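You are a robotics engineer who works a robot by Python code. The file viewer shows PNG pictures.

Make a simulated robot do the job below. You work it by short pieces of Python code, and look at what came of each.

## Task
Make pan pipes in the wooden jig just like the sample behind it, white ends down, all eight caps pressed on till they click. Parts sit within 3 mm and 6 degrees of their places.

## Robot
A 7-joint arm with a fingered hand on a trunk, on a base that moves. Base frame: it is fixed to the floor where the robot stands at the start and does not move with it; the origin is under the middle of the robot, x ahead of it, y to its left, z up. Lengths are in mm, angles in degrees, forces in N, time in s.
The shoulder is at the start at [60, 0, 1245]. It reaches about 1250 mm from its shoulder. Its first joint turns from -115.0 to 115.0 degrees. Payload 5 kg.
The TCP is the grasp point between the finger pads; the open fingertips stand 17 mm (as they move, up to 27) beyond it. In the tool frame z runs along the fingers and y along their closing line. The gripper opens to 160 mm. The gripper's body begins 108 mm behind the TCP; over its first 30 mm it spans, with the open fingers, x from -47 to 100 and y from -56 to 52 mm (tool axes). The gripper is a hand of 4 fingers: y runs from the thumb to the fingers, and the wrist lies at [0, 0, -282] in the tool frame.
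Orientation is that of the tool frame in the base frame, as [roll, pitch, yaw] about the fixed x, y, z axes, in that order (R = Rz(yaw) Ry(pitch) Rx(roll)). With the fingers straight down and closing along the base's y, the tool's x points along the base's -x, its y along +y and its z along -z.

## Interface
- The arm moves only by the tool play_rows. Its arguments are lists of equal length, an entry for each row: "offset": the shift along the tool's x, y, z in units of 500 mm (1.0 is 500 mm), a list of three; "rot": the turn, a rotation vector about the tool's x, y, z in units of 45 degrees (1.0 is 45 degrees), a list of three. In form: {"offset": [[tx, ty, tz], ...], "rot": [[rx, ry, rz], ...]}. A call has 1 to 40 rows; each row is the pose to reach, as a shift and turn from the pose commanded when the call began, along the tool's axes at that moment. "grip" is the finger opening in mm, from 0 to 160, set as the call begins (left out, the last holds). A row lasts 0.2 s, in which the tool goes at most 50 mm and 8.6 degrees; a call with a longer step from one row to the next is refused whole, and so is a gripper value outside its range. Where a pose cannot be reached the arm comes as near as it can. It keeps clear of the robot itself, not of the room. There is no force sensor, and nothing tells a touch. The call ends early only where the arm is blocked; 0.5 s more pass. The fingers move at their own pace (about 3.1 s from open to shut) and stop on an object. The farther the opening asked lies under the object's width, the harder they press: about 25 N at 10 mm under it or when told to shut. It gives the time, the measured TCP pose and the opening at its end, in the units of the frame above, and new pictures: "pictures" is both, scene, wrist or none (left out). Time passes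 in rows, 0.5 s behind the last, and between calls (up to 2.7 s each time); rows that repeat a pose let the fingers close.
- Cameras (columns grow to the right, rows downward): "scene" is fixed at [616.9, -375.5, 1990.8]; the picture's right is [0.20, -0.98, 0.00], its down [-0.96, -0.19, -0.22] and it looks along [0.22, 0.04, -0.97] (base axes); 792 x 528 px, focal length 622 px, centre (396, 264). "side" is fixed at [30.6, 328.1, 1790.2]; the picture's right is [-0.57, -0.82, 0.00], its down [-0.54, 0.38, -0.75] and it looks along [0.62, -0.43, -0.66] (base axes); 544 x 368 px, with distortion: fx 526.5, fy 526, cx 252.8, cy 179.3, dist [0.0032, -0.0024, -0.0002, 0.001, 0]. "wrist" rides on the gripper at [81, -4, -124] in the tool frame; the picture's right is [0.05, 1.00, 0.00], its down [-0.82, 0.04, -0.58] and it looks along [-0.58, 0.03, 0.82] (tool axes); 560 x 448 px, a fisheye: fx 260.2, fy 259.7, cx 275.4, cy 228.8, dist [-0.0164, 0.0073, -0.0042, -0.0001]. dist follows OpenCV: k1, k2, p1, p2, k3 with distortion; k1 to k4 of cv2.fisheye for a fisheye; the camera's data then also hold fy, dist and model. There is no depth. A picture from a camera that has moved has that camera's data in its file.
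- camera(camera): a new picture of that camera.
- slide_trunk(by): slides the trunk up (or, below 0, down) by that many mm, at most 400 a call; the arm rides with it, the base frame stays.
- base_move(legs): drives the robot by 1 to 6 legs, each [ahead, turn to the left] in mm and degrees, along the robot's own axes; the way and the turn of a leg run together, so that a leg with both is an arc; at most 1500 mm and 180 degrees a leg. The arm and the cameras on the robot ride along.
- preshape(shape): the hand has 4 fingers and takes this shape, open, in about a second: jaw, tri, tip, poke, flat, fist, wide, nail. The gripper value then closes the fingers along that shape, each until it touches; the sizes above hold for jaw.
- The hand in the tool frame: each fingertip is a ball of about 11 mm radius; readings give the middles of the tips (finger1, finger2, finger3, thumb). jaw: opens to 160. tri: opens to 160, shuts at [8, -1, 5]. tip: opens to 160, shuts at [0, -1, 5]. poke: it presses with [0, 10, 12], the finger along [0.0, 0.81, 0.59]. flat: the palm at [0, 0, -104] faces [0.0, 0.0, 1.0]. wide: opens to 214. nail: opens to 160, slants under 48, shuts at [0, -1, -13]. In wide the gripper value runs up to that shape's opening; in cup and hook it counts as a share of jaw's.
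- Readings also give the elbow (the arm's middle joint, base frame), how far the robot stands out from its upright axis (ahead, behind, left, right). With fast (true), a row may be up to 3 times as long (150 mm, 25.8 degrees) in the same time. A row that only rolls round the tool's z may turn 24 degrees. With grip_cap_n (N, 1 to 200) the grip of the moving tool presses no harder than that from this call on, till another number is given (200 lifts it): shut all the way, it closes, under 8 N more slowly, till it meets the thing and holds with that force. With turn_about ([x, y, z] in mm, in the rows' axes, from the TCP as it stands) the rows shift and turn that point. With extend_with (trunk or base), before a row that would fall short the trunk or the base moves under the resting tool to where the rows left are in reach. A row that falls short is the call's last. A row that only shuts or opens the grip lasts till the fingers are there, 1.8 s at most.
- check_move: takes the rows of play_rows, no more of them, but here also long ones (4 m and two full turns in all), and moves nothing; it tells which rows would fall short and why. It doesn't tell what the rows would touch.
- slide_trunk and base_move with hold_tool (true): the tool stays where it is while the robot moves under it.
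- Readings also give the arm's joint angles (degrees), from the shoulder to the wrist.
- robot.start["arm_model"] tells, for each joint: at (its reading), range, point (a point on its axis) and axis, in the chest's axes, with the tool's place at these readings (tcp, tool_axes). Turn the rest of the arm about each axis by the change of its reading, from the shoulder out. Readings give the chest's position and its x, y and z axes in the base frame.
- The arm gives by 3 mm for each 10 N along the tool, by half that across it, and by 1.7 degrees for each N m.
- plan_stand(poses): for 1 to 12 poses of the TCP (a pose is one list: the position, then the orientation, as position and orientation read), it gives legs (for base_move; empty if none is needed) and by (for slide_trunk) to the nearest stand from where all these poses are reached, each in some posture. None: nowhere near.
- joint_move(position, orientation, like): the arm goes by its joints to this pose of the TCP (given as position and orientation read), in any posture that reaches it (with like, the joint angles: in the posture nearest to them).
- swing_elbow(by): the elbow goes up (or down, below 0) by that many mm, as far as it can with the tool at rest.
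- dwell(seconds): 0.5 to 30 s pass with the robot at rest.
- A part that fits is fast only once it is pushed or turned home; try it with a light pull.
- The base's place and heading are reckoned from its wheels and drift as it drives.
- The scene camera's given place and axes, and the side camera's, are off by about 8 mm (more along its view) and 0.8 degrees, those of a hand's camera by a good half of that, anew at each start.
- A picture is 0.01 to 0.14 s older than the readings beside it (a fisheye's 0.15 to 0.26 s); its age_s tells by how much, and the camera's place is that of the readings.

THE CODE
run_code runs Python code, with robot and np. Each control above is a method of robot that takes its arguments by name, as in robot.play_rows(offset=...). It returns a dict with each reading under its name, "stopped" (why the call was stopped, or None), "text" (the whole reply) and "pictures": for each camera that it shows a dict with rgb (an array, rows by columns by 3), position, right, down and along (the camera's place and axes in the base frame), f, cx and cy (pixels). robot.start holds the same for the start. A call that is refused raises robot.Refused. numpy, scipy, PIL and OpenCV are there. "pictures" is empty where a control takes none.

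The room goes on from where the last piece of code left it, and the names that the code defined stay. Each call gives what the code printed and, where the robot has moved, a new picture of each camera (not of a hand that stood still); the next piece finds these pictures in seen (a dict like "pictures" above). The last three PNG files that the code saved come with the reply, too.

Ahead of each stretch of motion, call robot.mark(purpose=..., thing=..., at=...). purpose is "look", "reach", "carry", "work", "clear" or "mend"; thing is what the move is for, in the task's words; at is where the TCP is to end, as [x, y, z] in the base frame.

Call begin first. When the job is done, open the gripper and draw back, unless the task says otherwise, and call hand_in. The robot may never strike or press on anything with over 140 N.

Request:
begin()

```text
The code runs in /workdir/runs/start0.
time_s: 0.0
position: [579.9, -268.6, 1128.8]
orientation: [-180.0, 0.0, -180.0]
finger_gap: 160.1
shape: jaw
fingertips: [[30.3, 89.7, 6.3], [-0.7, 90.3, 7.0], [-29.8, 89.3, 7.4], [0.2, -92.4, 3.9]]
joint angles: [48.0, 22.8, 25.1, 112.2, -12.8, 47.7, -106.0]
elbow: [229.1, -157.0, 1688.1]
trunk travel left (down, up): [-600.0, 390.0]
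robot x, y, heading: [0.4, 1.8, 0.0]
stands out: [643.0, 310.0, 350.0, 377.0]
chest position: [-0.5, 0.3, 1245.2]
chest axes: [[1.0, 0.0, -0.0001], [0.0, 1.0, 0.0001], [0.0001, -0.0001, 1.0]]
at 0 s; pictures: scene, wrist, side
```

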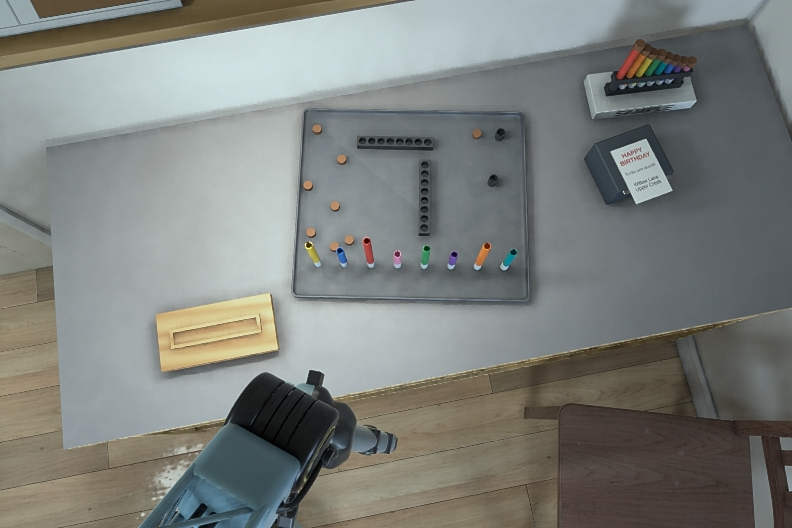

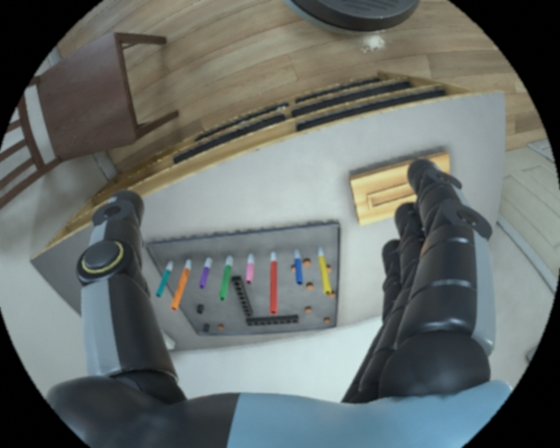

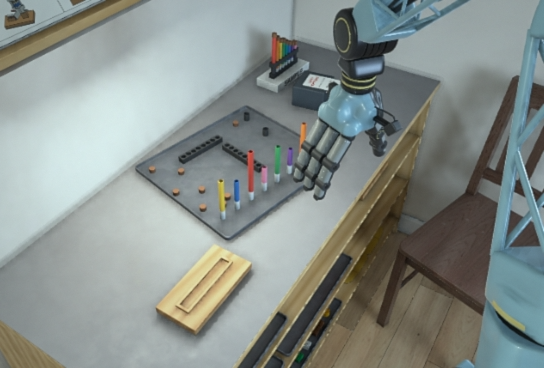

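```python
from PIL import Image
import cv2, json
S=robot.start
print({k:v for k,v in S.items() if k not in('pictures','text')})
for k,p in S['pictures'].items():
    print(k,{a:b for a,b in p.items() if a!='rgb'}, p['rgb'].shape)
def crop(img,x0,y0,x1,y1,s,name):
    im=Image.fromarray(img[y0:y1,x0:x1]).resize(((x1-x0)*s,(y1-y0)*s),Image.BICUBIC); im.save(name)
sc=S['pictures']['scene']['rgb']
crop(sc,280,95,550,315,5,'a.png')
crop(sc,570,20,720,220,7,'b.png')
crop(S['pictures']['side']['rgb'],120,10,380,250,5,'c.png')
```

```text
{'stopped': None, 'time_s': 0.0, 'position': [579.9, -268.6, 1128.8], 'orientation': [-180.0, 0.0, -180.0], 'finger_gap': 160.1, 'shape': 'jaw', 'fingertips': [[30.3, 89.7, 6.3], [-0.7, 90.3, 7.0], [-29.8, 89.3, 7.4], [0.2, -92.4, 3.9]], 'joint angles': [48.0, 22.8, 25.1, 112.2, -12.8, 47.7, -106.0], 'elbow': [229.1, -157.0, 1688.1], 'trunk travel left (down, up)': [-600.0, 390.0], 'robot x, y, heading': [0.4, 1.8, 0.0], 'stands out': [643.0, 310.0, 350.0, 377.0], 'chest position': [-0.5, 0.3, 1245.2], 'chest axes': [[1.0, 0.0, -0.0001], [0.0, 1.0, 0.0001], [0.0001, -0.0001, 1.0]], 'arm_model': {'at': [48.0, 22.75, 25.08, 112.22, -12.81, 47.7, -105.96], 'range': [[-112.0, 112.0], [-18.0, 155.0], [-147.0, 147.0], [2.0, 147.0], [-164.0, 164.0], [-115.0, 115.0], [-172.0, 172.0]], 'point': [[59.9, 0.1, -99.9], [59.9, 0.1, 0.1], [98.7, -43.0, 138.2], [226.9, -157.9, 445.3], [356.3, -204.9, 377.2], [579.2, -268.6, 166.4], [579.2, -268.6, 96.4]], 'axis': [[0.0001, -0.0001, -1.0], [0.7431, 0.6692, 0.0], [0.2588, -0.2874, 0.9222], [0.4115, 0.8966, 0.1639], [0.7112, -0.2033, -0.673], [0.2749, 0.9615, -0.0001], [0.0001, -0.0001, -1.0]], 'slides': [False, False, False, False, False, False, False], 'tcp': [579.2, -268.7, -115.4], 'tool_axes': [[-1.0, -0.0001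, -0.0001], [-0.0001, 1.0, -0.0001], [0.0001, -0.0001, -1.0]]}}
scene {'position': array([ 616.9, -375.5, 1990.8]), 'right': array([ 0.1978, -0.9802,  0.    ]), 'down': array([-0.9553, -0.1927, -0.2243]), 'along': array([ 0.2198,  0.0444, -0.9745]), 'f': 622.4, 'cx': 396.0, 'cy': 264.0, 'age_s': 0.023} (528, 792, 3)
wrist {'position': array([ 498.9, -272.4, 1252.7]), 'right': array([-5.090e-02,  9.987e-01,  3.000e-04]), 'down': array([0.8154, 0.0414, 0.5774]), 'along': array([ 0.5767,  0.0296, -0.8164]), 'f': 260.2, 'cx': 275.4, 'cy': 228.8, 'fy': 259.7, 'dist': array([-0.0164,  0.0073, -0.0042, -0.0001]), 'model': 'fisheye', 'age_s': 0.238} (448, 560, 3)
side {'position': array([  30.6,  328.1, 1790.2]), 'right': array([-0.569 , -0.8223,  0.    ]), 'down': array([-0.5435,  0.3761, -0.7505]), 'along': array([ 0.6171, -0.427 , -0.6609]), 'f': 526.5, 'cx': 252.8, 'cy': 179.3, 'fy': 526.0, 'dist': array([ 0.0032, -0.0024, -0.0002,  0.001 ,  0.    ]), 'model': 'radial', 'age_s': 0.031} (368, 544, 3)
at 0 s; pictures: a.png, b.png, c.png
```

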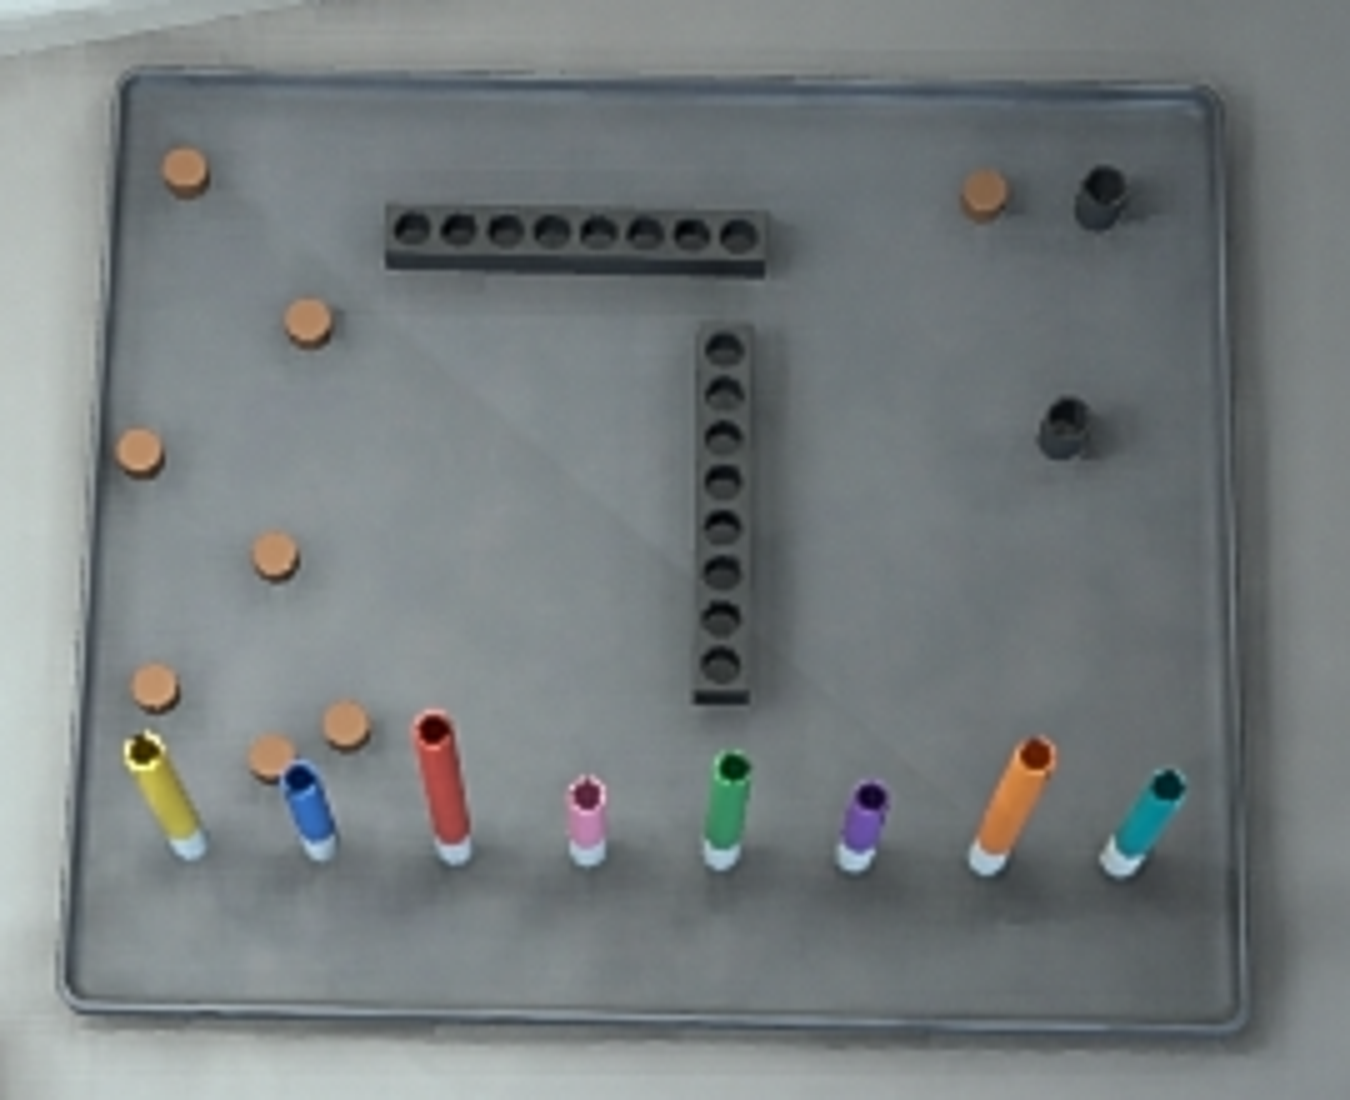

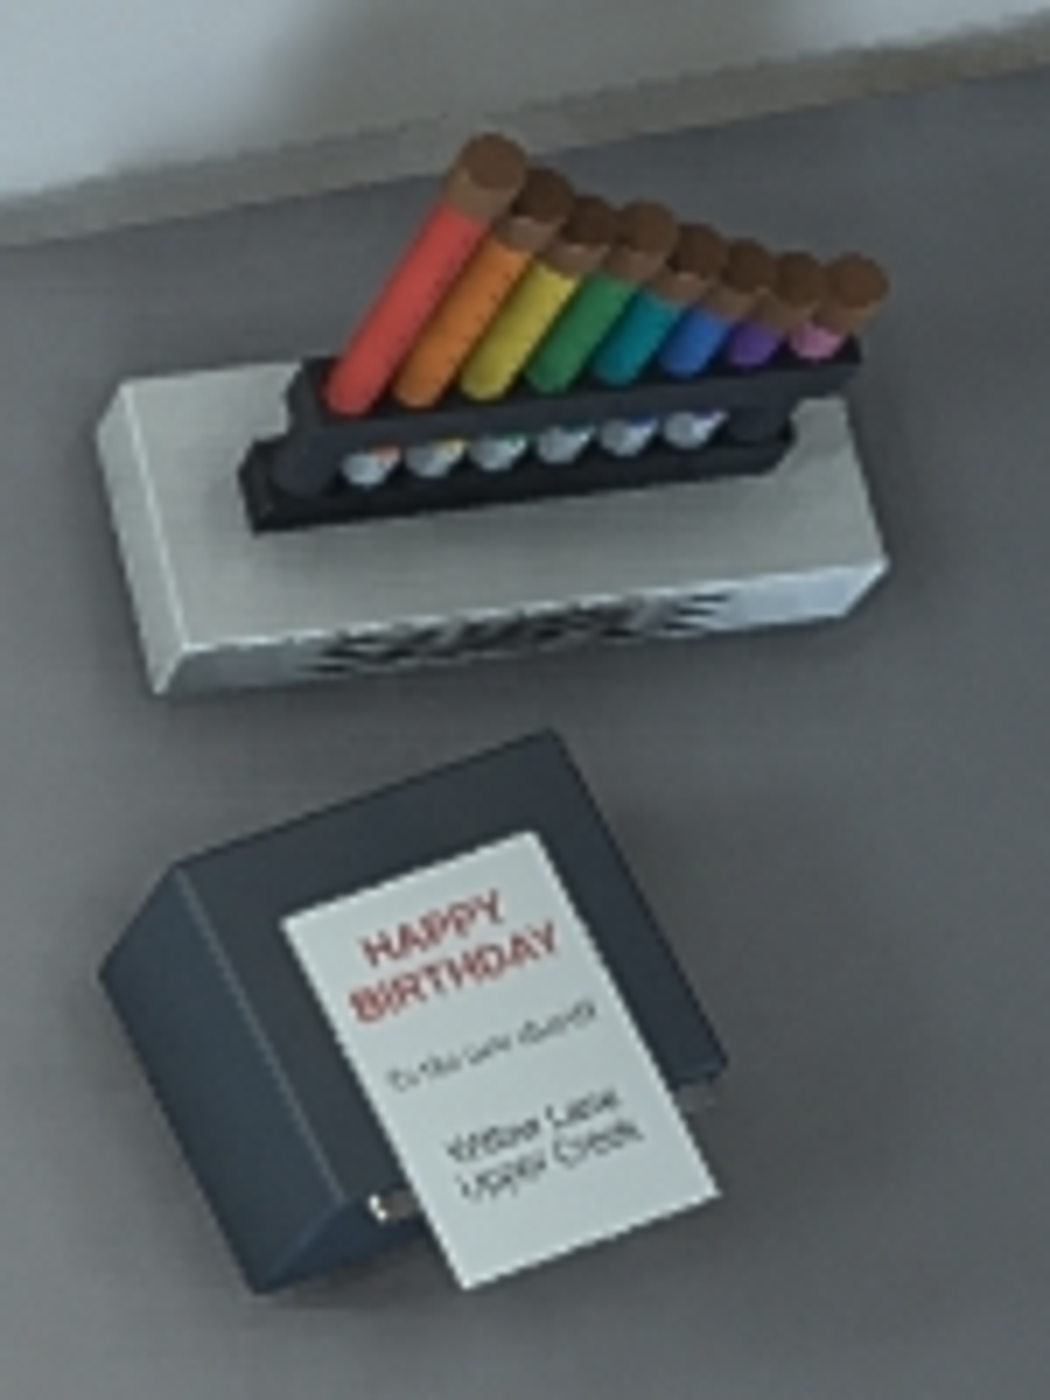

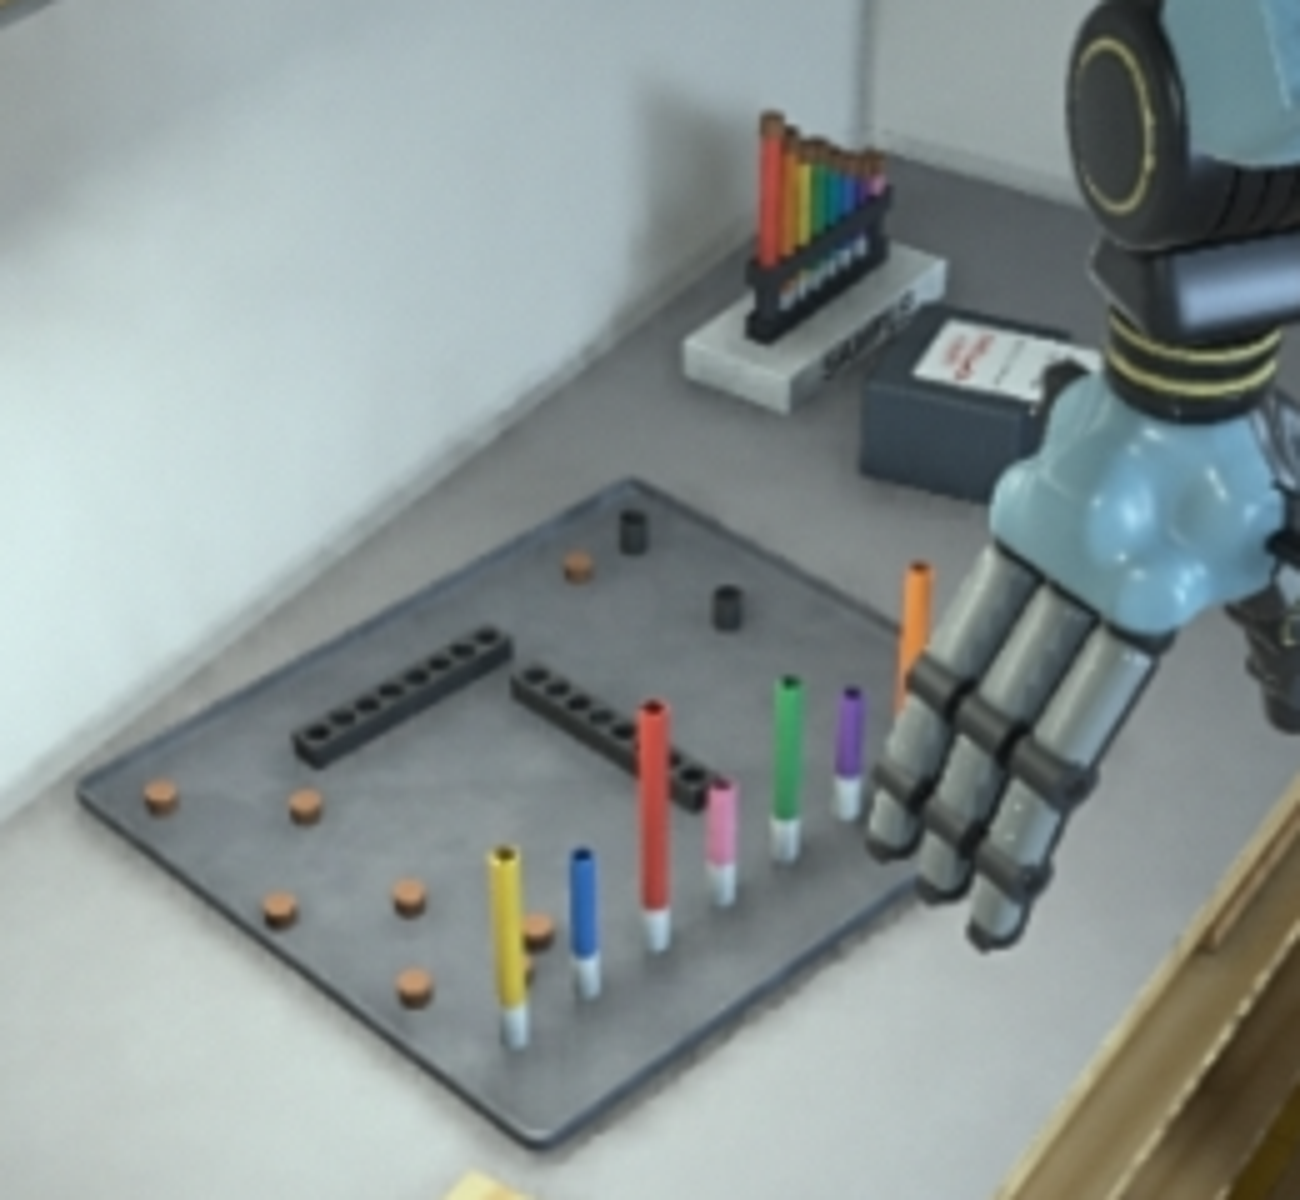

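```python
def avgpic(cam,n=8):
    ims=[];
    for i in range(n):
        r=robot.camera(camera=cam); p=r['pictures'][cam]; ims.append(p['rgb'].astype(float))
    q=dict(p); q['rgb']=np.clip(np.mean(ims,0)+0.5,0,255).astype(np.uint8); q['sd']=np.std(ims,0).mean()
    return q
P0={c:avgpic(c,6) for c in ['scene','side','wrist']}
print({c:P0[c]['sd'] for c in P0})
def crop(img,x0,y0,x1,y1,s,name,gam=1.0):
    a=img[y0:y1,x0:x1]
    if gam!=1: a=(255*(a/255.)**gam).astype(np.uint8)
    im=Image.fromarray(a).resize(((x1-x0)*s,(y1-y0)*s),Image.BICUBIC); im.save(name)
crop(P0['scene']['rgb'],580,30,710,125,10,'a.png',0.6)
crop(P0['side']['rgb'],250,20,330,100,14,'b.png',0.6)
crop(P0['scene']['rgb'],145,280,295,385,9,'c.png')
```

```text
{'scene': np.float64(0.664769878194841), 'side': np.float64(0.6787110685035087), 'wrist': np.float64(3.0459850168740497)}
at 0 s; pictures: a.png, b.png, c.png
```

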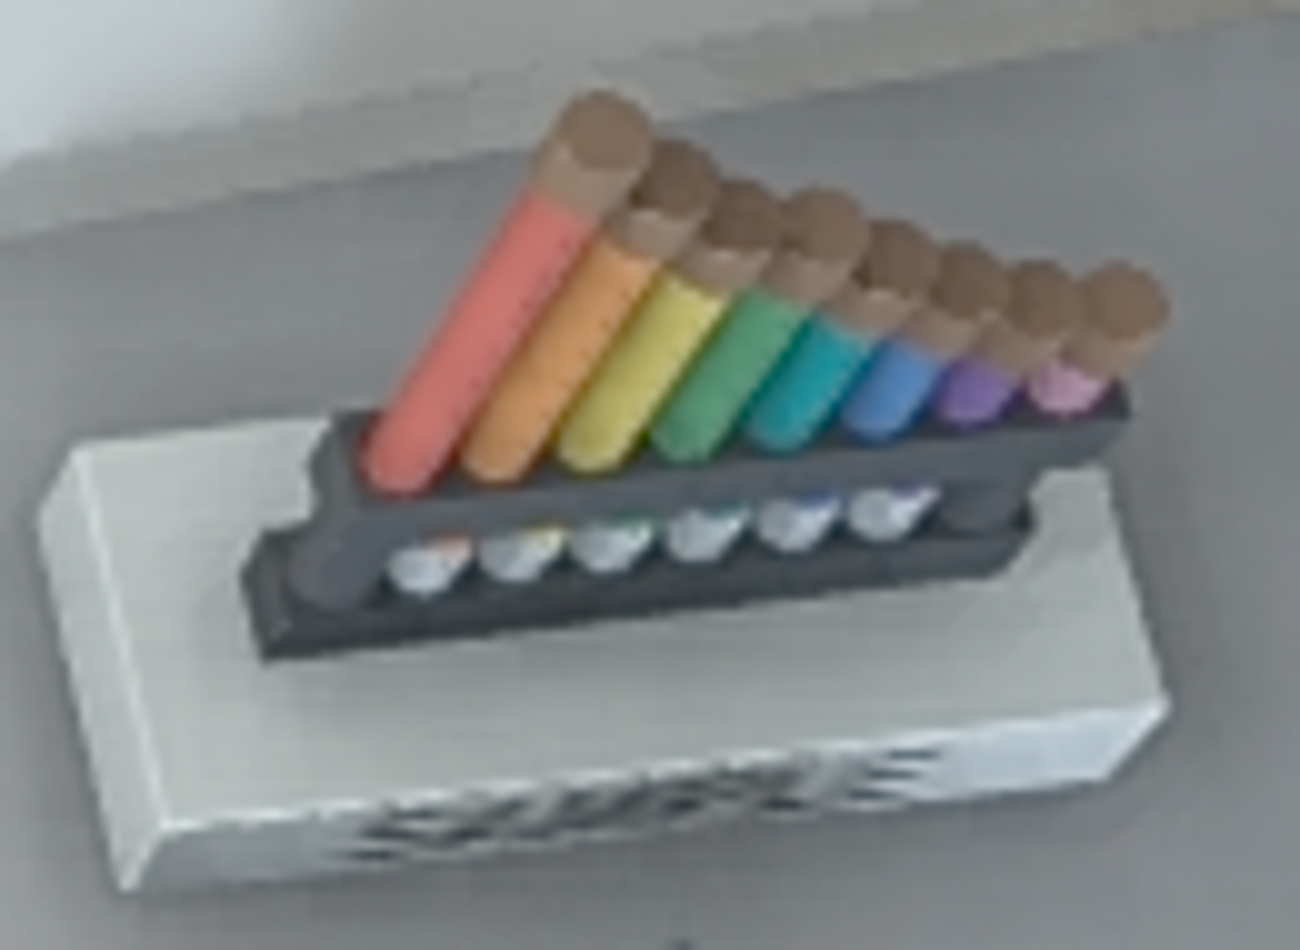

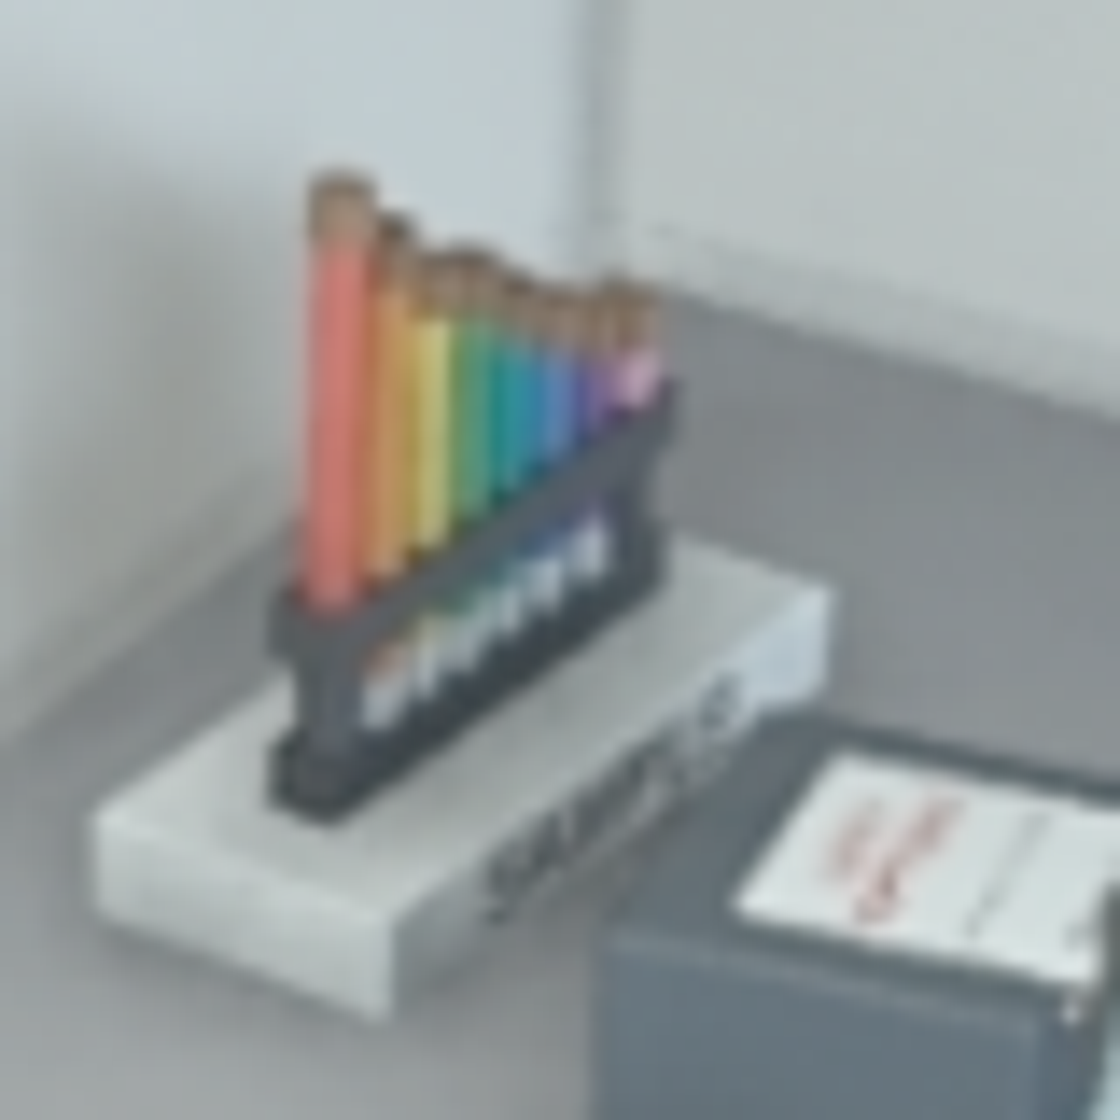

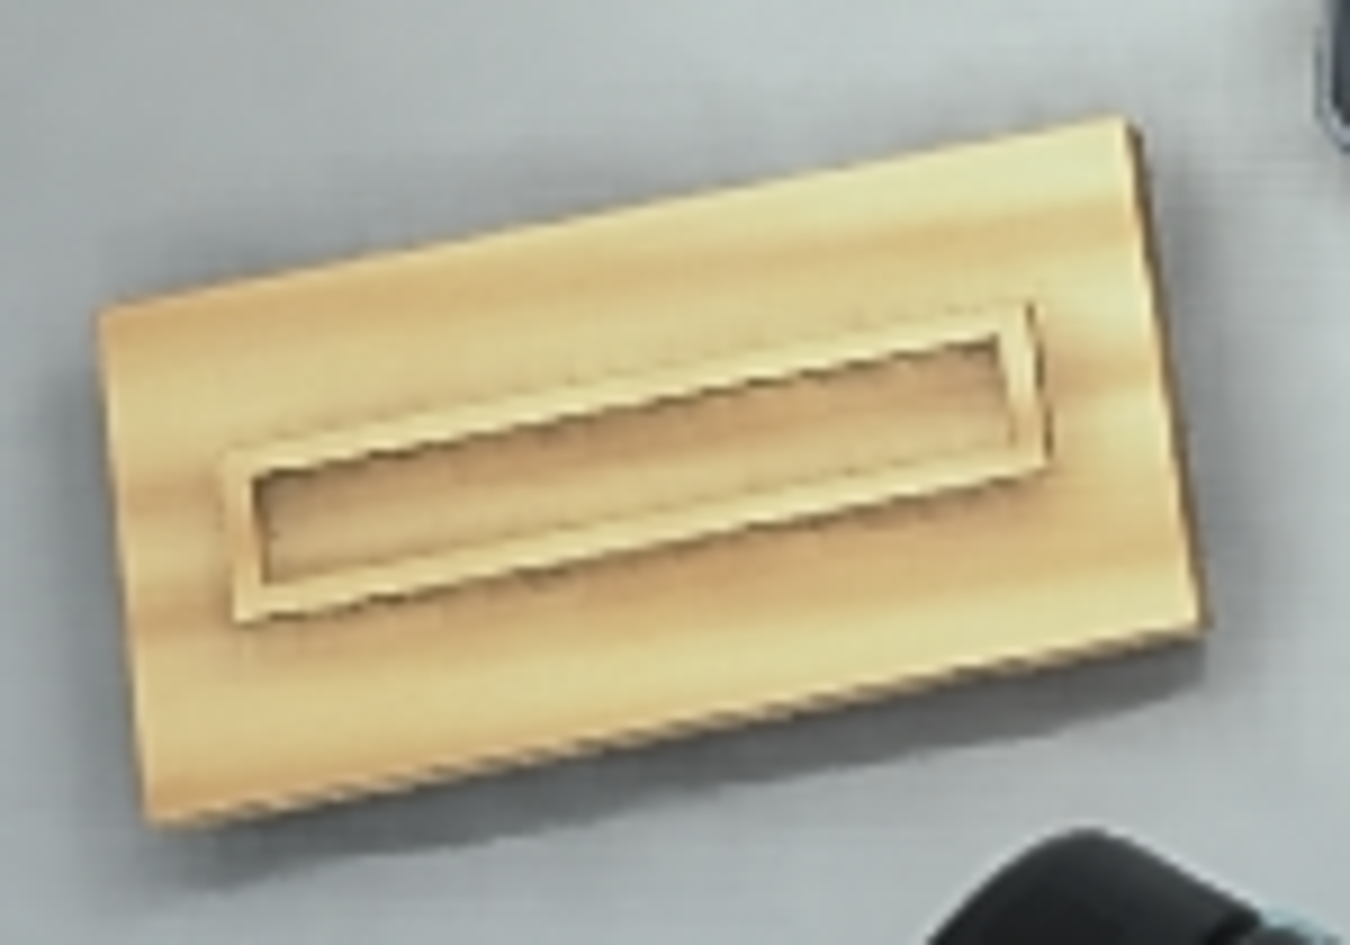

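```python
from scipy.spatial.transform import Rotation as Rot
from scipy.optimize import least_squares
from PIL import ImageDraw
def camR(p): return np.array([p['right'],p['down'],p['along']],float)  # rows
def proj(p,X):
    X=np.atleast_2d(np.asarray(X,float)); c=(X-np.asarray(p['position']))@camR(p).T
    m=p.get('model'); fy=p.get('fy',p['f'])
    if m=='fisheye':
        r=np.hypot(c[:,0],c[:,1]); th=np.arctan2(r,c[:,2]); k=p['dist']
        td=th*(1+k[0]*th**2+k[1]*th**4+k[2]*th**6+k[3]*th**8); s=td/np.maximum(r,1e-9)
        x=c[:,0]*s; y=c[:,1]*s
    else:
        x=c[:,0]/c[:,2]; y=c[:,1]/c[:,2]
        if m=='radial':
            k1,k2,p1,p2,k3=p['dist']; r2=x*x+y*y; d=1+k1*r2+k2*r2**2+k3*r2**3
            x,y=x*d+2*p1*x*y+p2*(r2+2*x*x), y*d+p1*(r2+2*y*y)+2*p2*x*y
    return np.stack([p['f']*x+p['cx'],fy*y+p['cy']],1)
def ray(p,uv):
    uv=np.atleast_2d(np.asarray(uv,float)); m=p.get('model'); fy=p.get('fy',p['f'])
    x=(uv[:,0]-p['cx'])/p['f']; y=(uv[:,1]-p['cy'])/fy
    if m=='fisheye':
        td=np.hypot(x,y); th=td.copy(); k=p['dist']
        for i in range(20): th=td/(1+k[0]*th**2+k[1]*th**4+k[2]*th**6+k[3]*th**8)
        s=np.sin(th)/np.maximum(td,1e-9); c=np.stack([x*s,y*s,np.cos(th)],1)
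    else:
        if m=='radial':
            k1,k2,p1,p2,k3=p['dist']; x0,y0=x.copy(),y.copy()
            for i in range(10):
                r2=x*x+y*y; d=1+k1*r2+k2*r2**2+k3*r2**3
                x,y=(x0-2*p1*x*y-p2*(r2+2*x*x))/d,(y0-p1*(r2+2*y*y)-2*p2*x*y)/d
        c=np.stack([x,y,np.ones_like(x)],1); c/=np.linalg.norm(c,axis=1)[:,None]
    return c@camR(p)
def onz(p,uv,z):
    d=ray(p,uv); o=np.asarray(p['position']); return o+d*((z-o[2])/d[:,2])[:,None]
def tri(obs):
    A=np.zeros((3,3)); b=np.zeros(3)
    for p,uv in obs:
        d=ray(p,uv)[0]; M=np.eye(3)-np.outer(d,d); A+=M; b+=M@np.asarray(p['position'])
    X=np.linalg.solve(A,b); return X,[np.round(proj(p,X)[0]-np.asarray(uv),1) for p,uv in obs]
def gcrop(img,x0,y0,x1,y1,s,name,gam=1.0,step=10,pts=None,lines=None):
    a=img[y0:y1,x0:x1]
    if gam!=1: a=(255*(a/255.)**gam).astype(np.uint8)
    im=Image.fromarray(a).resize(((x1-x0)*s,(y1-y0)*s),Image.BICUBIC); d=ImageDraw.Draw(im)
    f=lambda u,v:((u-x0+0.5)*s,(v-y0+0.5)*s)
    if step:
        for u in range((x0//step+1)*step,x1,step):
            d.line([f(u,y0-0.5),(f(u,0)[0],8)],fill=(255,255,0)); d.text((f(u,0)[0]+2,8),str(u),fill=(255,255,0))
        for v in range((y0//step+1)*step,y1,step):
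            d.line([f(x0-0.5,v),(8,f(0,v)[1])],fill=(255,255,0)); d.text((10,f(0,v)[1]-5),str(v),fill=(255,255,0))
    if pts is not None:
        for u,v in pts:
            x,y=f(u,v); d.line([x-4,y,x+4,y],fill=(255,0,255)); d.line([x,y-4,x,y+4],fill=(255,0,255))
    if lines is not None:
        for L in lines: d.line([f(u,v) for u,v in L],fill=(0,255,0))
    im.save(name)
gcrop(P0['side']['rgb'],130,95,310,245,8,'a.png',0.8)
gcrop(P0['wrist']['rgb'],140,210,350,345,7,'b.png',0.8)
gcrop(P0['side']['rgb'],145,235,265,345,10,'c.png',1)
```

```text
at 0 s; pictures: a.png, b.png, c.png
```

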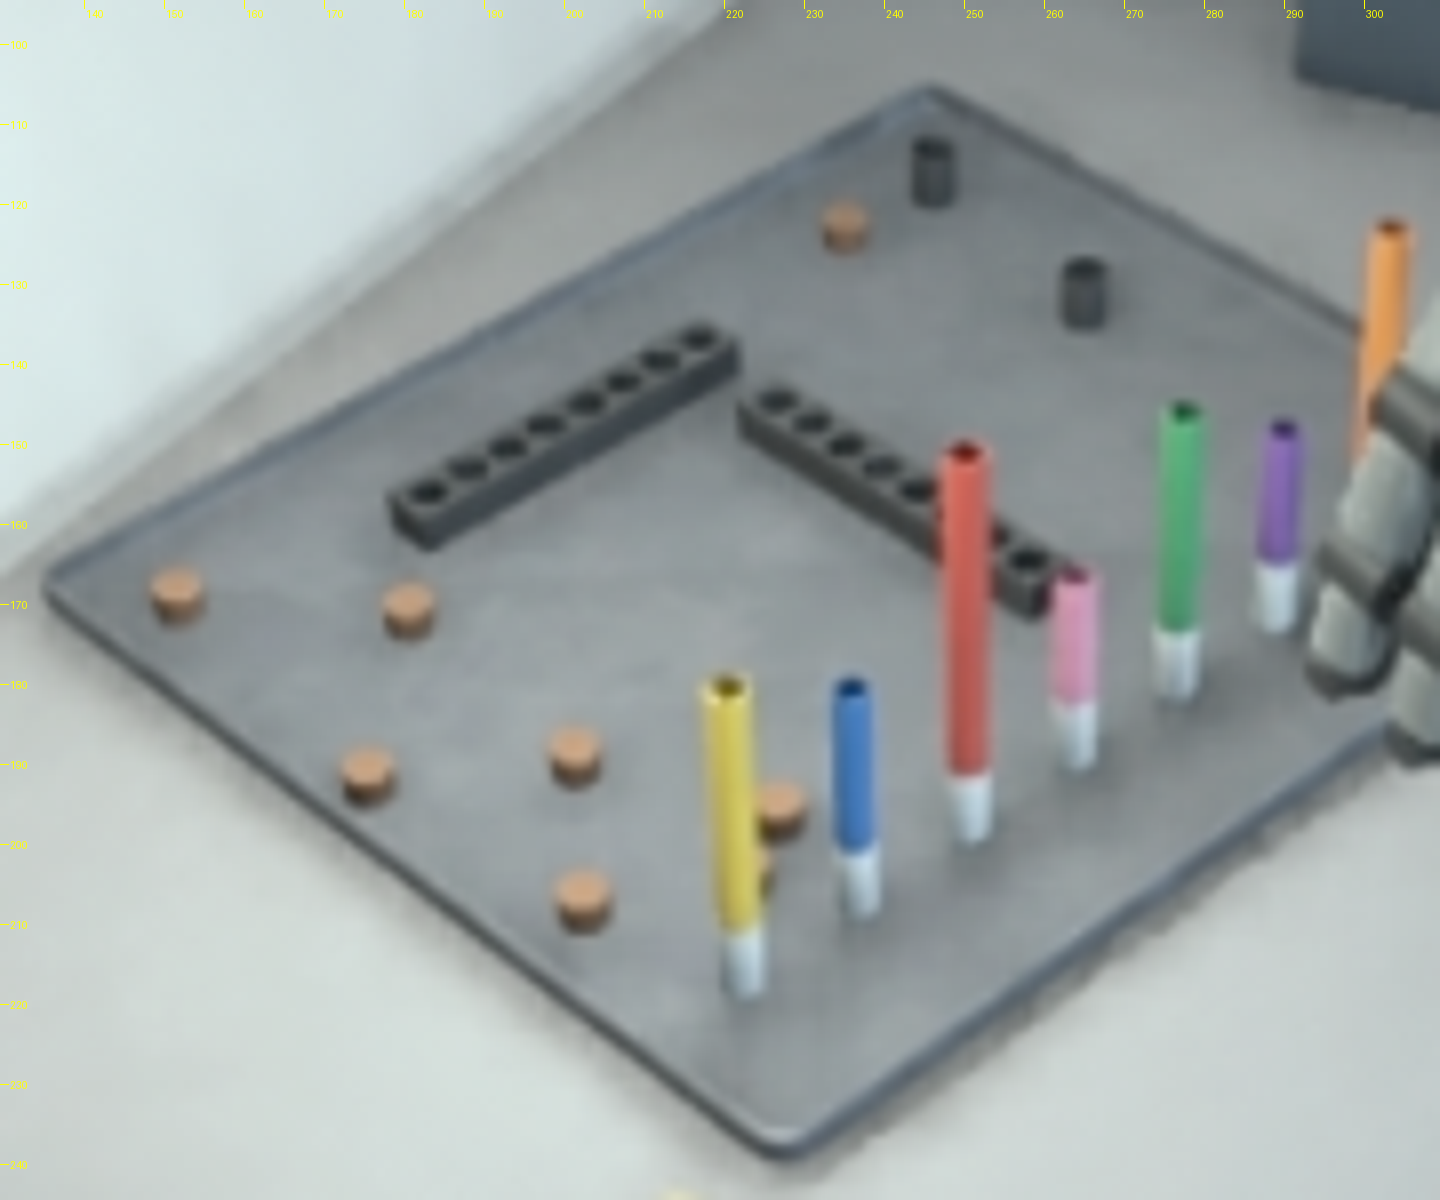

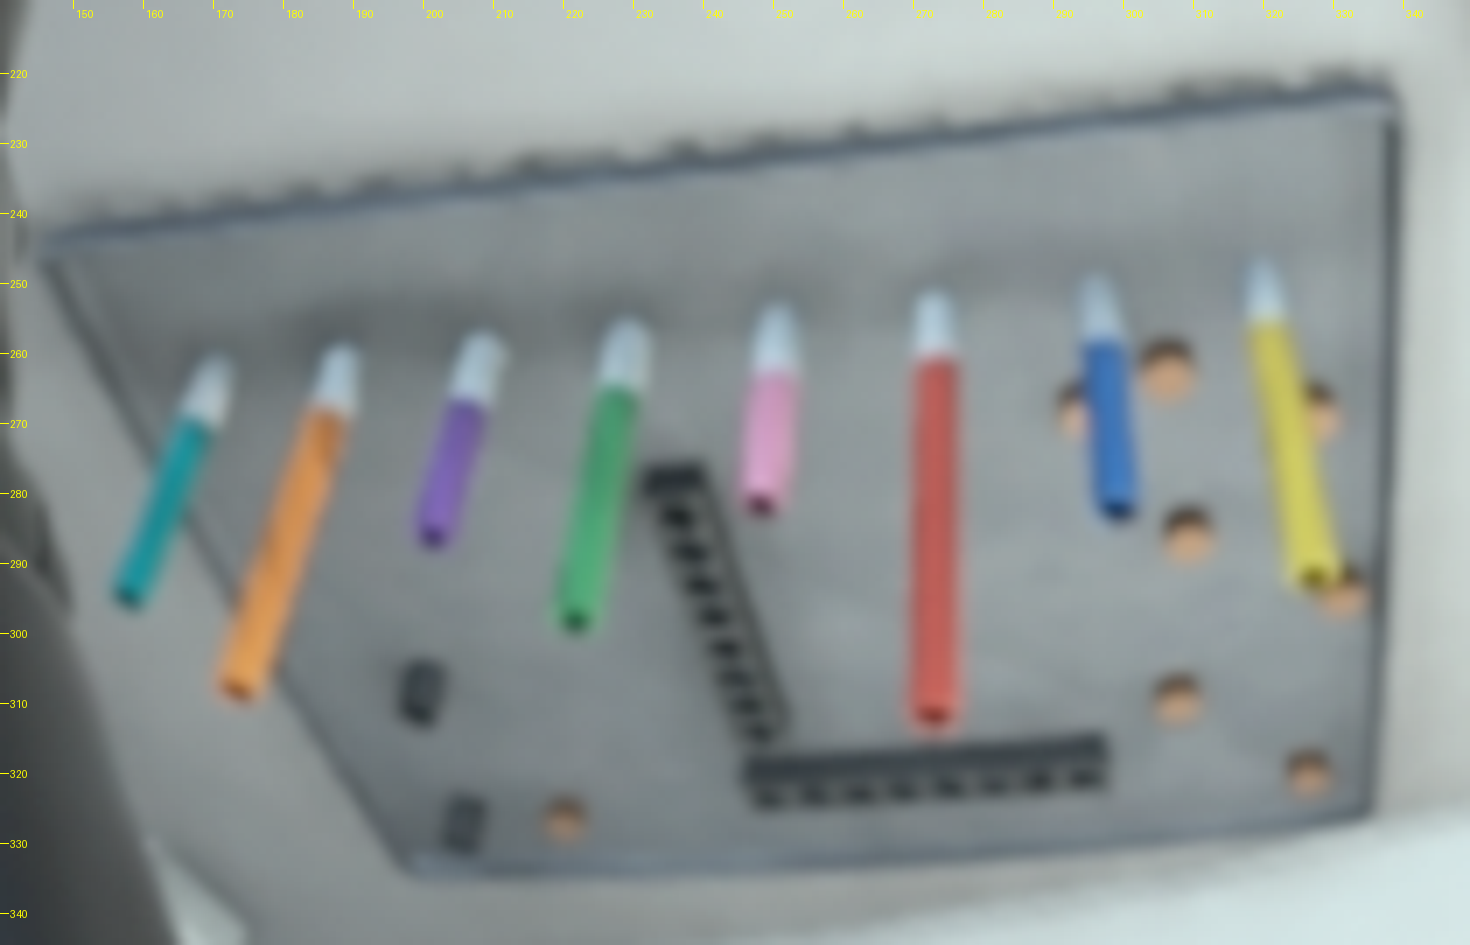

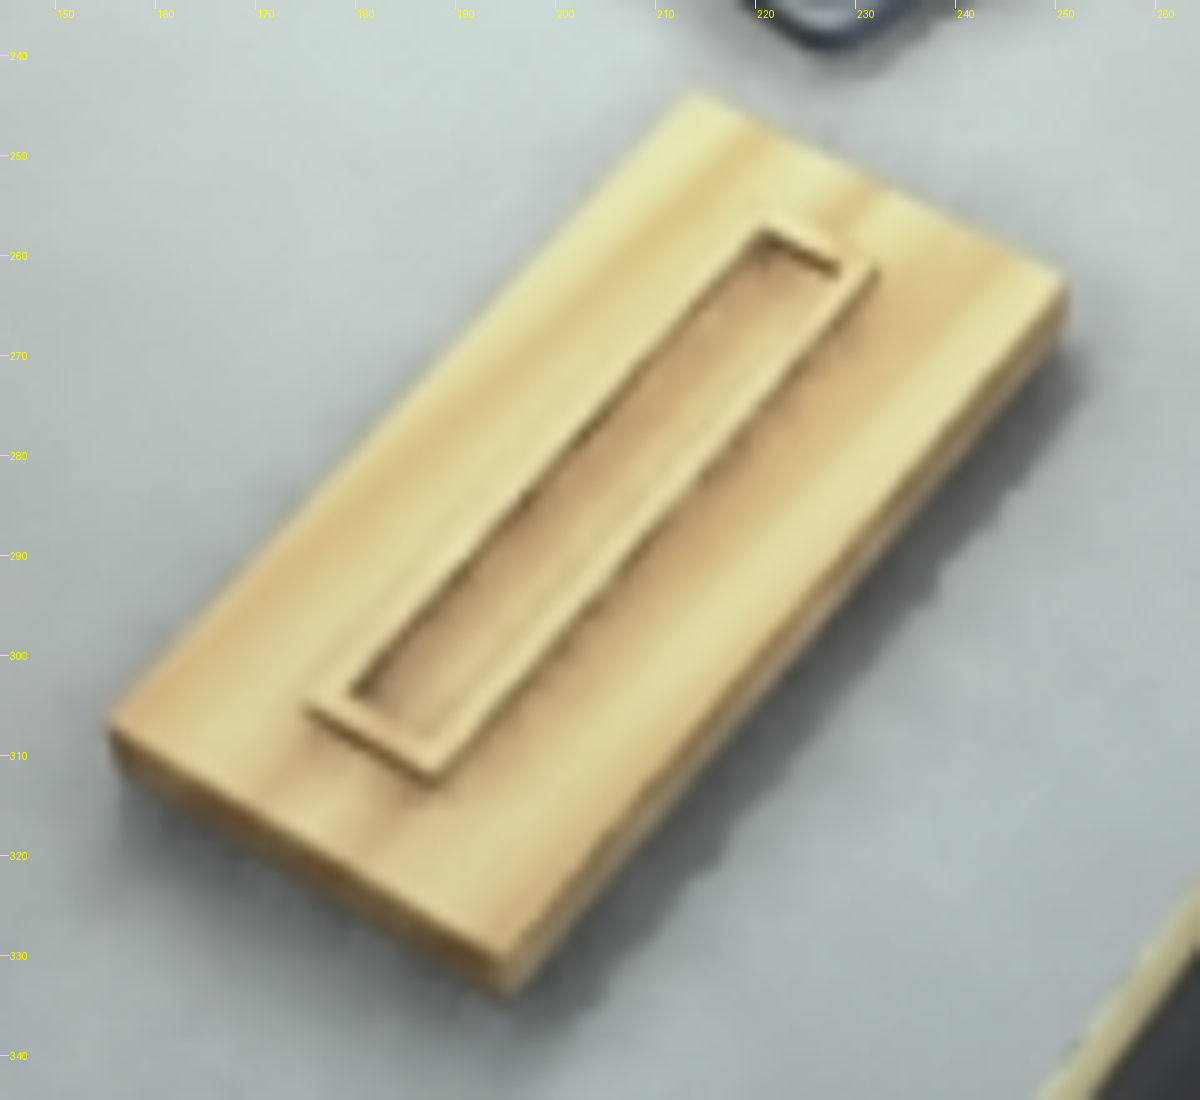

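```python
def cp(x0,y0,s): return lambda X,Y:(x0+X/s-0.5,y0+Y/s-0.5)
a=cp(280,95,5); b=cp(130,95,8); w=cp(140,210,7); aj=cp(145,280,9); bj=cp(145,235,10)
O={
'c1':dict(scene=a(185,172),side=b(177,587),wrist=w(1308,778)),
'c2':dict(scene=a(308,320),side=b(409,603),wrist=w(1178,703)),
'c3':dict(scene=a(140,451),side=b(368,768)),
'c4':dict(scene=a(275,553),side=b(575,750),wrist=w(1188,540)),
'c5':dict(scene=a(155,686),side=b(583,893)),
'c6':dict(scene=a(346,723),side=b(779,803)),
'c7':dict(scene=a(272,756),wrist=w(1167,377)),
'c8':dict(scene=a(985,192),side=b(845,220),wrist=w(565,822)),
'yellow':dict(scene=a(145,750),side=b(728,687),wrist=w(1314,577)),
'blue':dict(scene=a(299,778),side=b(852,688),wrist=w(1118,510)),
'red':dict(scene=a(434,729),side=b(965,452),wrist=w(934,715)),
'pink':dict(scene=a(587,794),side=b(1075,574),wrist=w(761,505)),
'green':dict(scene=a(733,767),side=b(1184,411),wrist=w(575,621)),
'purple':dict(scene=a(871,797),side=b(1284,429),wrist=w(434,537)),
'orange':dict(scene=a(1036,754),side=b(1391,227),wrist=w(238,689)),
'teal':dict(scene=a(1168,787),wrist=w(130,597)),
'A0':dict(scene=a(412,228),side=b(428,492),wrist=w(1086,779)),
'A7':dict(scene=a(738,236),side=b(700,338),wrist=w(769,797)),
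'B0':dict(scene=a(724,349),side=b(777,400),wrist=w(760,735)),
'B7':dict(scene=a(720,663),side=b(1028,560),wrist=w(678,516)),
's1':dict(scene=a(1104,184),side=b(933,147)),
's2':dict(scene=a(1068,414),side=b(1085,268),wrist=w(419,715)),
'j1':dict(scene=aj(98,315),side=bj(108,720)),
'j2':dict(scene=aj(1125,118),side=bj(695,88)),
'j3':dict(scene=aj(1200,625),side=bj(1068,280)),
'j4':dict(scene=aj(147,822),side=bj(508,955)),
}
def adj(p,d):
    q=dict(p); q['position']=np.asarray(p['position'])+d[:3]; R=Rot.from_rotvec(np.radians(d[3:6])).as_matrix()
    for k in('right','down','along'): q[k]=R@np.asarray(p[k])
    return q
names=list(O); cams=['scene','side','wrist']
X0=np.array([tri([(P0[c],uv) for c,uv in O[n].items()])[0] for n in names])
def res(v):
    C={c:adj(P0[c],v[6*i:6*i+6]) for i,c in enumerate(cams)}; X=v[18:].reshape(-1,3); r=[]
    for n,x in zip(names,X):
        for c,uv in O[n].items(): r+=list((proj(C[c],x)[0]-uv)/0.3)
    r+=list(v[:18]/np.array([6,6,6,.6,.6,.6]*2+[3,3,3,.35,.35,.35]))
    zc=[X[names.index('c%d'%i)][2] for i in range(1,9)]; r+=list((zc-np.mean(zc))/0.3)
    zc=[X[names.index('j%d'%i)][2] for i in range(1,5)]; r+=list((zc-np.mean(zc))/0.3)
    zc=[X[names.index(i)][2] for i in ['A0','A7','B0','B7']]; r+=list((zc-np.mean(zc))/0.3)
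    return np.array(r)
s=least_squares(res,np.r_[np.zeros(18),X0.ravel()])
print(s.x[:18].reshape(3,6).round(2),np.sqrt(np.mean(s.fun**2)))
X=dict(zip(names,s.x[18:].reshape(-1,3)))
C0={c:adj(P0[c],s.x[6*i:6*i+6]) for i,c in enumerate(cams)}
for n,x in zip(names,X0): print(n,x.round(1),X[n].round(1))
print(np.linalg.norm(X['A0']-X['A7'])/7,np.linalg.norm(X['B0']-X['B7'])/7)
```

```text
[[-1.33  1.9  -1.48  0.34 -0.67  0.44]
 [-0.62  1.19  0.78 -0.33  0.26  0.14]
 [ 0.49 -0.77  0.18 -0.34 -0.26 -0.19]] 0.36808743210025335
c1 [1133.1  -94.5  817.6] [1141.   -92.5  814.7]
c2 [1079.9 -158.3  816.7] [1087.3 -156.9  814.6]
c3 [1015. -108.  813.] [1018.7 -103.5  814.6]
c4 [ 980.7 -167.9  816.7] [ 987.5 -166.6  814.6]
c5 [ 920.3 -136.9  814. ] [ 924.4 -132.9  814.7]
c6 [ 920.4 -213.9  814. ] [ 924.9 -209.9  814.7]
c7 [ 890.6 -190.5  827.3] [ 906.1 -184.7  814.7]
c8 [1192.  -416.3  813.7] [1198.6 -415.4  814.6]
yellow [ 863.5 -160.5  935.6] [ 869.3 -159.2  933.7]
blue [ 872.3 -210.9  903.4] [ 878.2 -210.   901.5]
red [ 883.4 -261.8  968.6] [ 888.6 -260.9  967.9]
pink [ 892.1 -312.9  887.9] [ 897.7 -312.4  886.9]
green [ 902.4 -363.6  927.6] [ 907.4 -363.1  927.7]
purple [ 911.2 -414.6  891.6] [ 916.4 -414.1  892. ]
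orange [ 922.8 -465.9  948.9] [ 927.1 -465.   950.3]
teal [ 928.2 -519.   911. ] [ 936.  -516.4  913. ]
A0 [1124.9 -191.4  822.8] [1132.1 -190.1  821.6]
A7 [1148.6 -322.1  821.8] [1155.5 -321.   821.6]
B0 [1098.9 -325.   823.6] [1106.6 -324.5  821.7]
B7 [ 970.4 -349.5  822.6] [ 976.8 -349.   821.7]
s1 [1199.1 -467.   826.8] [1204.9 -461.6  828.6]
s2 [1097.9 -464.9  827.2] [1104.3 -464.3  827.8]
j1 [700.7 111.6 823.4] [703.4 114.5 823.5]
j2 [784.7 -89.8 822.8] [788.4 -86.6 823.5]
j3 [ 684.1 -131.1  822.2] [ 687.8 -128.6  823.4]
j4 [600.8  70.2 824.7] [604.   72.7 823.6]
19.002278851245404 18.87826157320621
at 0 s; pictures: none, as the robot has not moved
```

```python
T=onz(C0['scene'],[(63,449),(400,386),(790,309),(47,147),(748,20)],800); print(T.round())
e=T[2]-T[0]; print(np.degrees(np.arctan2(e[1],e[0])))
n=np.array([-e[1],e[0]]); n/=np.linalg.norm(n); print(n, T[:,:2]@n)
print('chair',onz(C0['scene'],[(560,405),(560,527),(760,425),(525,410)],450).round())
print('tray',onz(C0['scene'],[(304,109),(524,112),(529,301),(292,297)],810).round())
for k in X: print(k,(X[k][:2]@n).round(), (X[k][:2]@np.array([-n[1],n[0]])).round())
poses=[[1205,-462,820,180,0,180+22],[1141,-92,812,180,0,180+22],[936,-516,900,180,0,180+22],[696,-7,840,180,0,180+22],[696,-7,1100,180,0,180+22],[1199,-415,900,180,0,180+22]]
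print(robot.plan_stand(poses=poses)['text'])
Image.fromarray(P0['side']['rgb']).resize((1632,1104),Image.BICUBIC).save('a.png')
Image.fromarray(P0['wrist']['rgb']).resize((1400,1120),Image.BICUBIC).save('b.png')
gcrop(P0['scene']['rgb'],350,125,450,245,11,'c.png',0.55)
```

```text
[[  431.   217.   800.]
 [  669.  -366.   800.]
 [  966. -1072.   800.]
 [  994.   446.   800.]
 [ 1587.  -946.   800.]]
-67.44696606443358
[0.92352492 0.38353843] [ 480.91165098  477.4734579   480.91165098 1089.35566988 1103.31051988]
chair [[  720.  -750.   450.]
 [  448.  -790.   450.]
 [  771. -1224.   450.]
 [  691.  -670.   450.]]
tray [[1181.  -56.  810.]
 [1267. -504.  810.]
 [ 876. -576.  810.]
 [ 791. -128.  810.]]
c1 1018.0 -523.0
c2 944.0 -562.0
c3 901.0 -486.0
c4 848.0 -533.0
c5 803.0 -477.0
c6 774.0 -549.0
c7 766.0 -518.0
c8 948.0 -843.0
yellow 742.0 -480.0
blue 731.0 -531.0
red 721.0 -582.0
pink 709.0 -633.0
green 699.0 -683.0
purple 687.0 -734.0
orange 678.0 -785.0
teal 666.0 -836.0
A0 973.0 -610.0
A7 944.0 -740.0
B0 898.0 -724.0
B7 768.0 -697.0
s1 936.0 -888.0
s2 842.0 -852.0
j1 694.0 -164.0
j2 695.0 -382.0
j3 586.0 -383.0
j4 586.0 -165.0
legs: [[0.0, -50.2], [585.8, 0.0], [0.0, 65.2]]
by: -100.0
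at 0 s; pictures: scene, wrist, side, a.png, b.png, c.png
```

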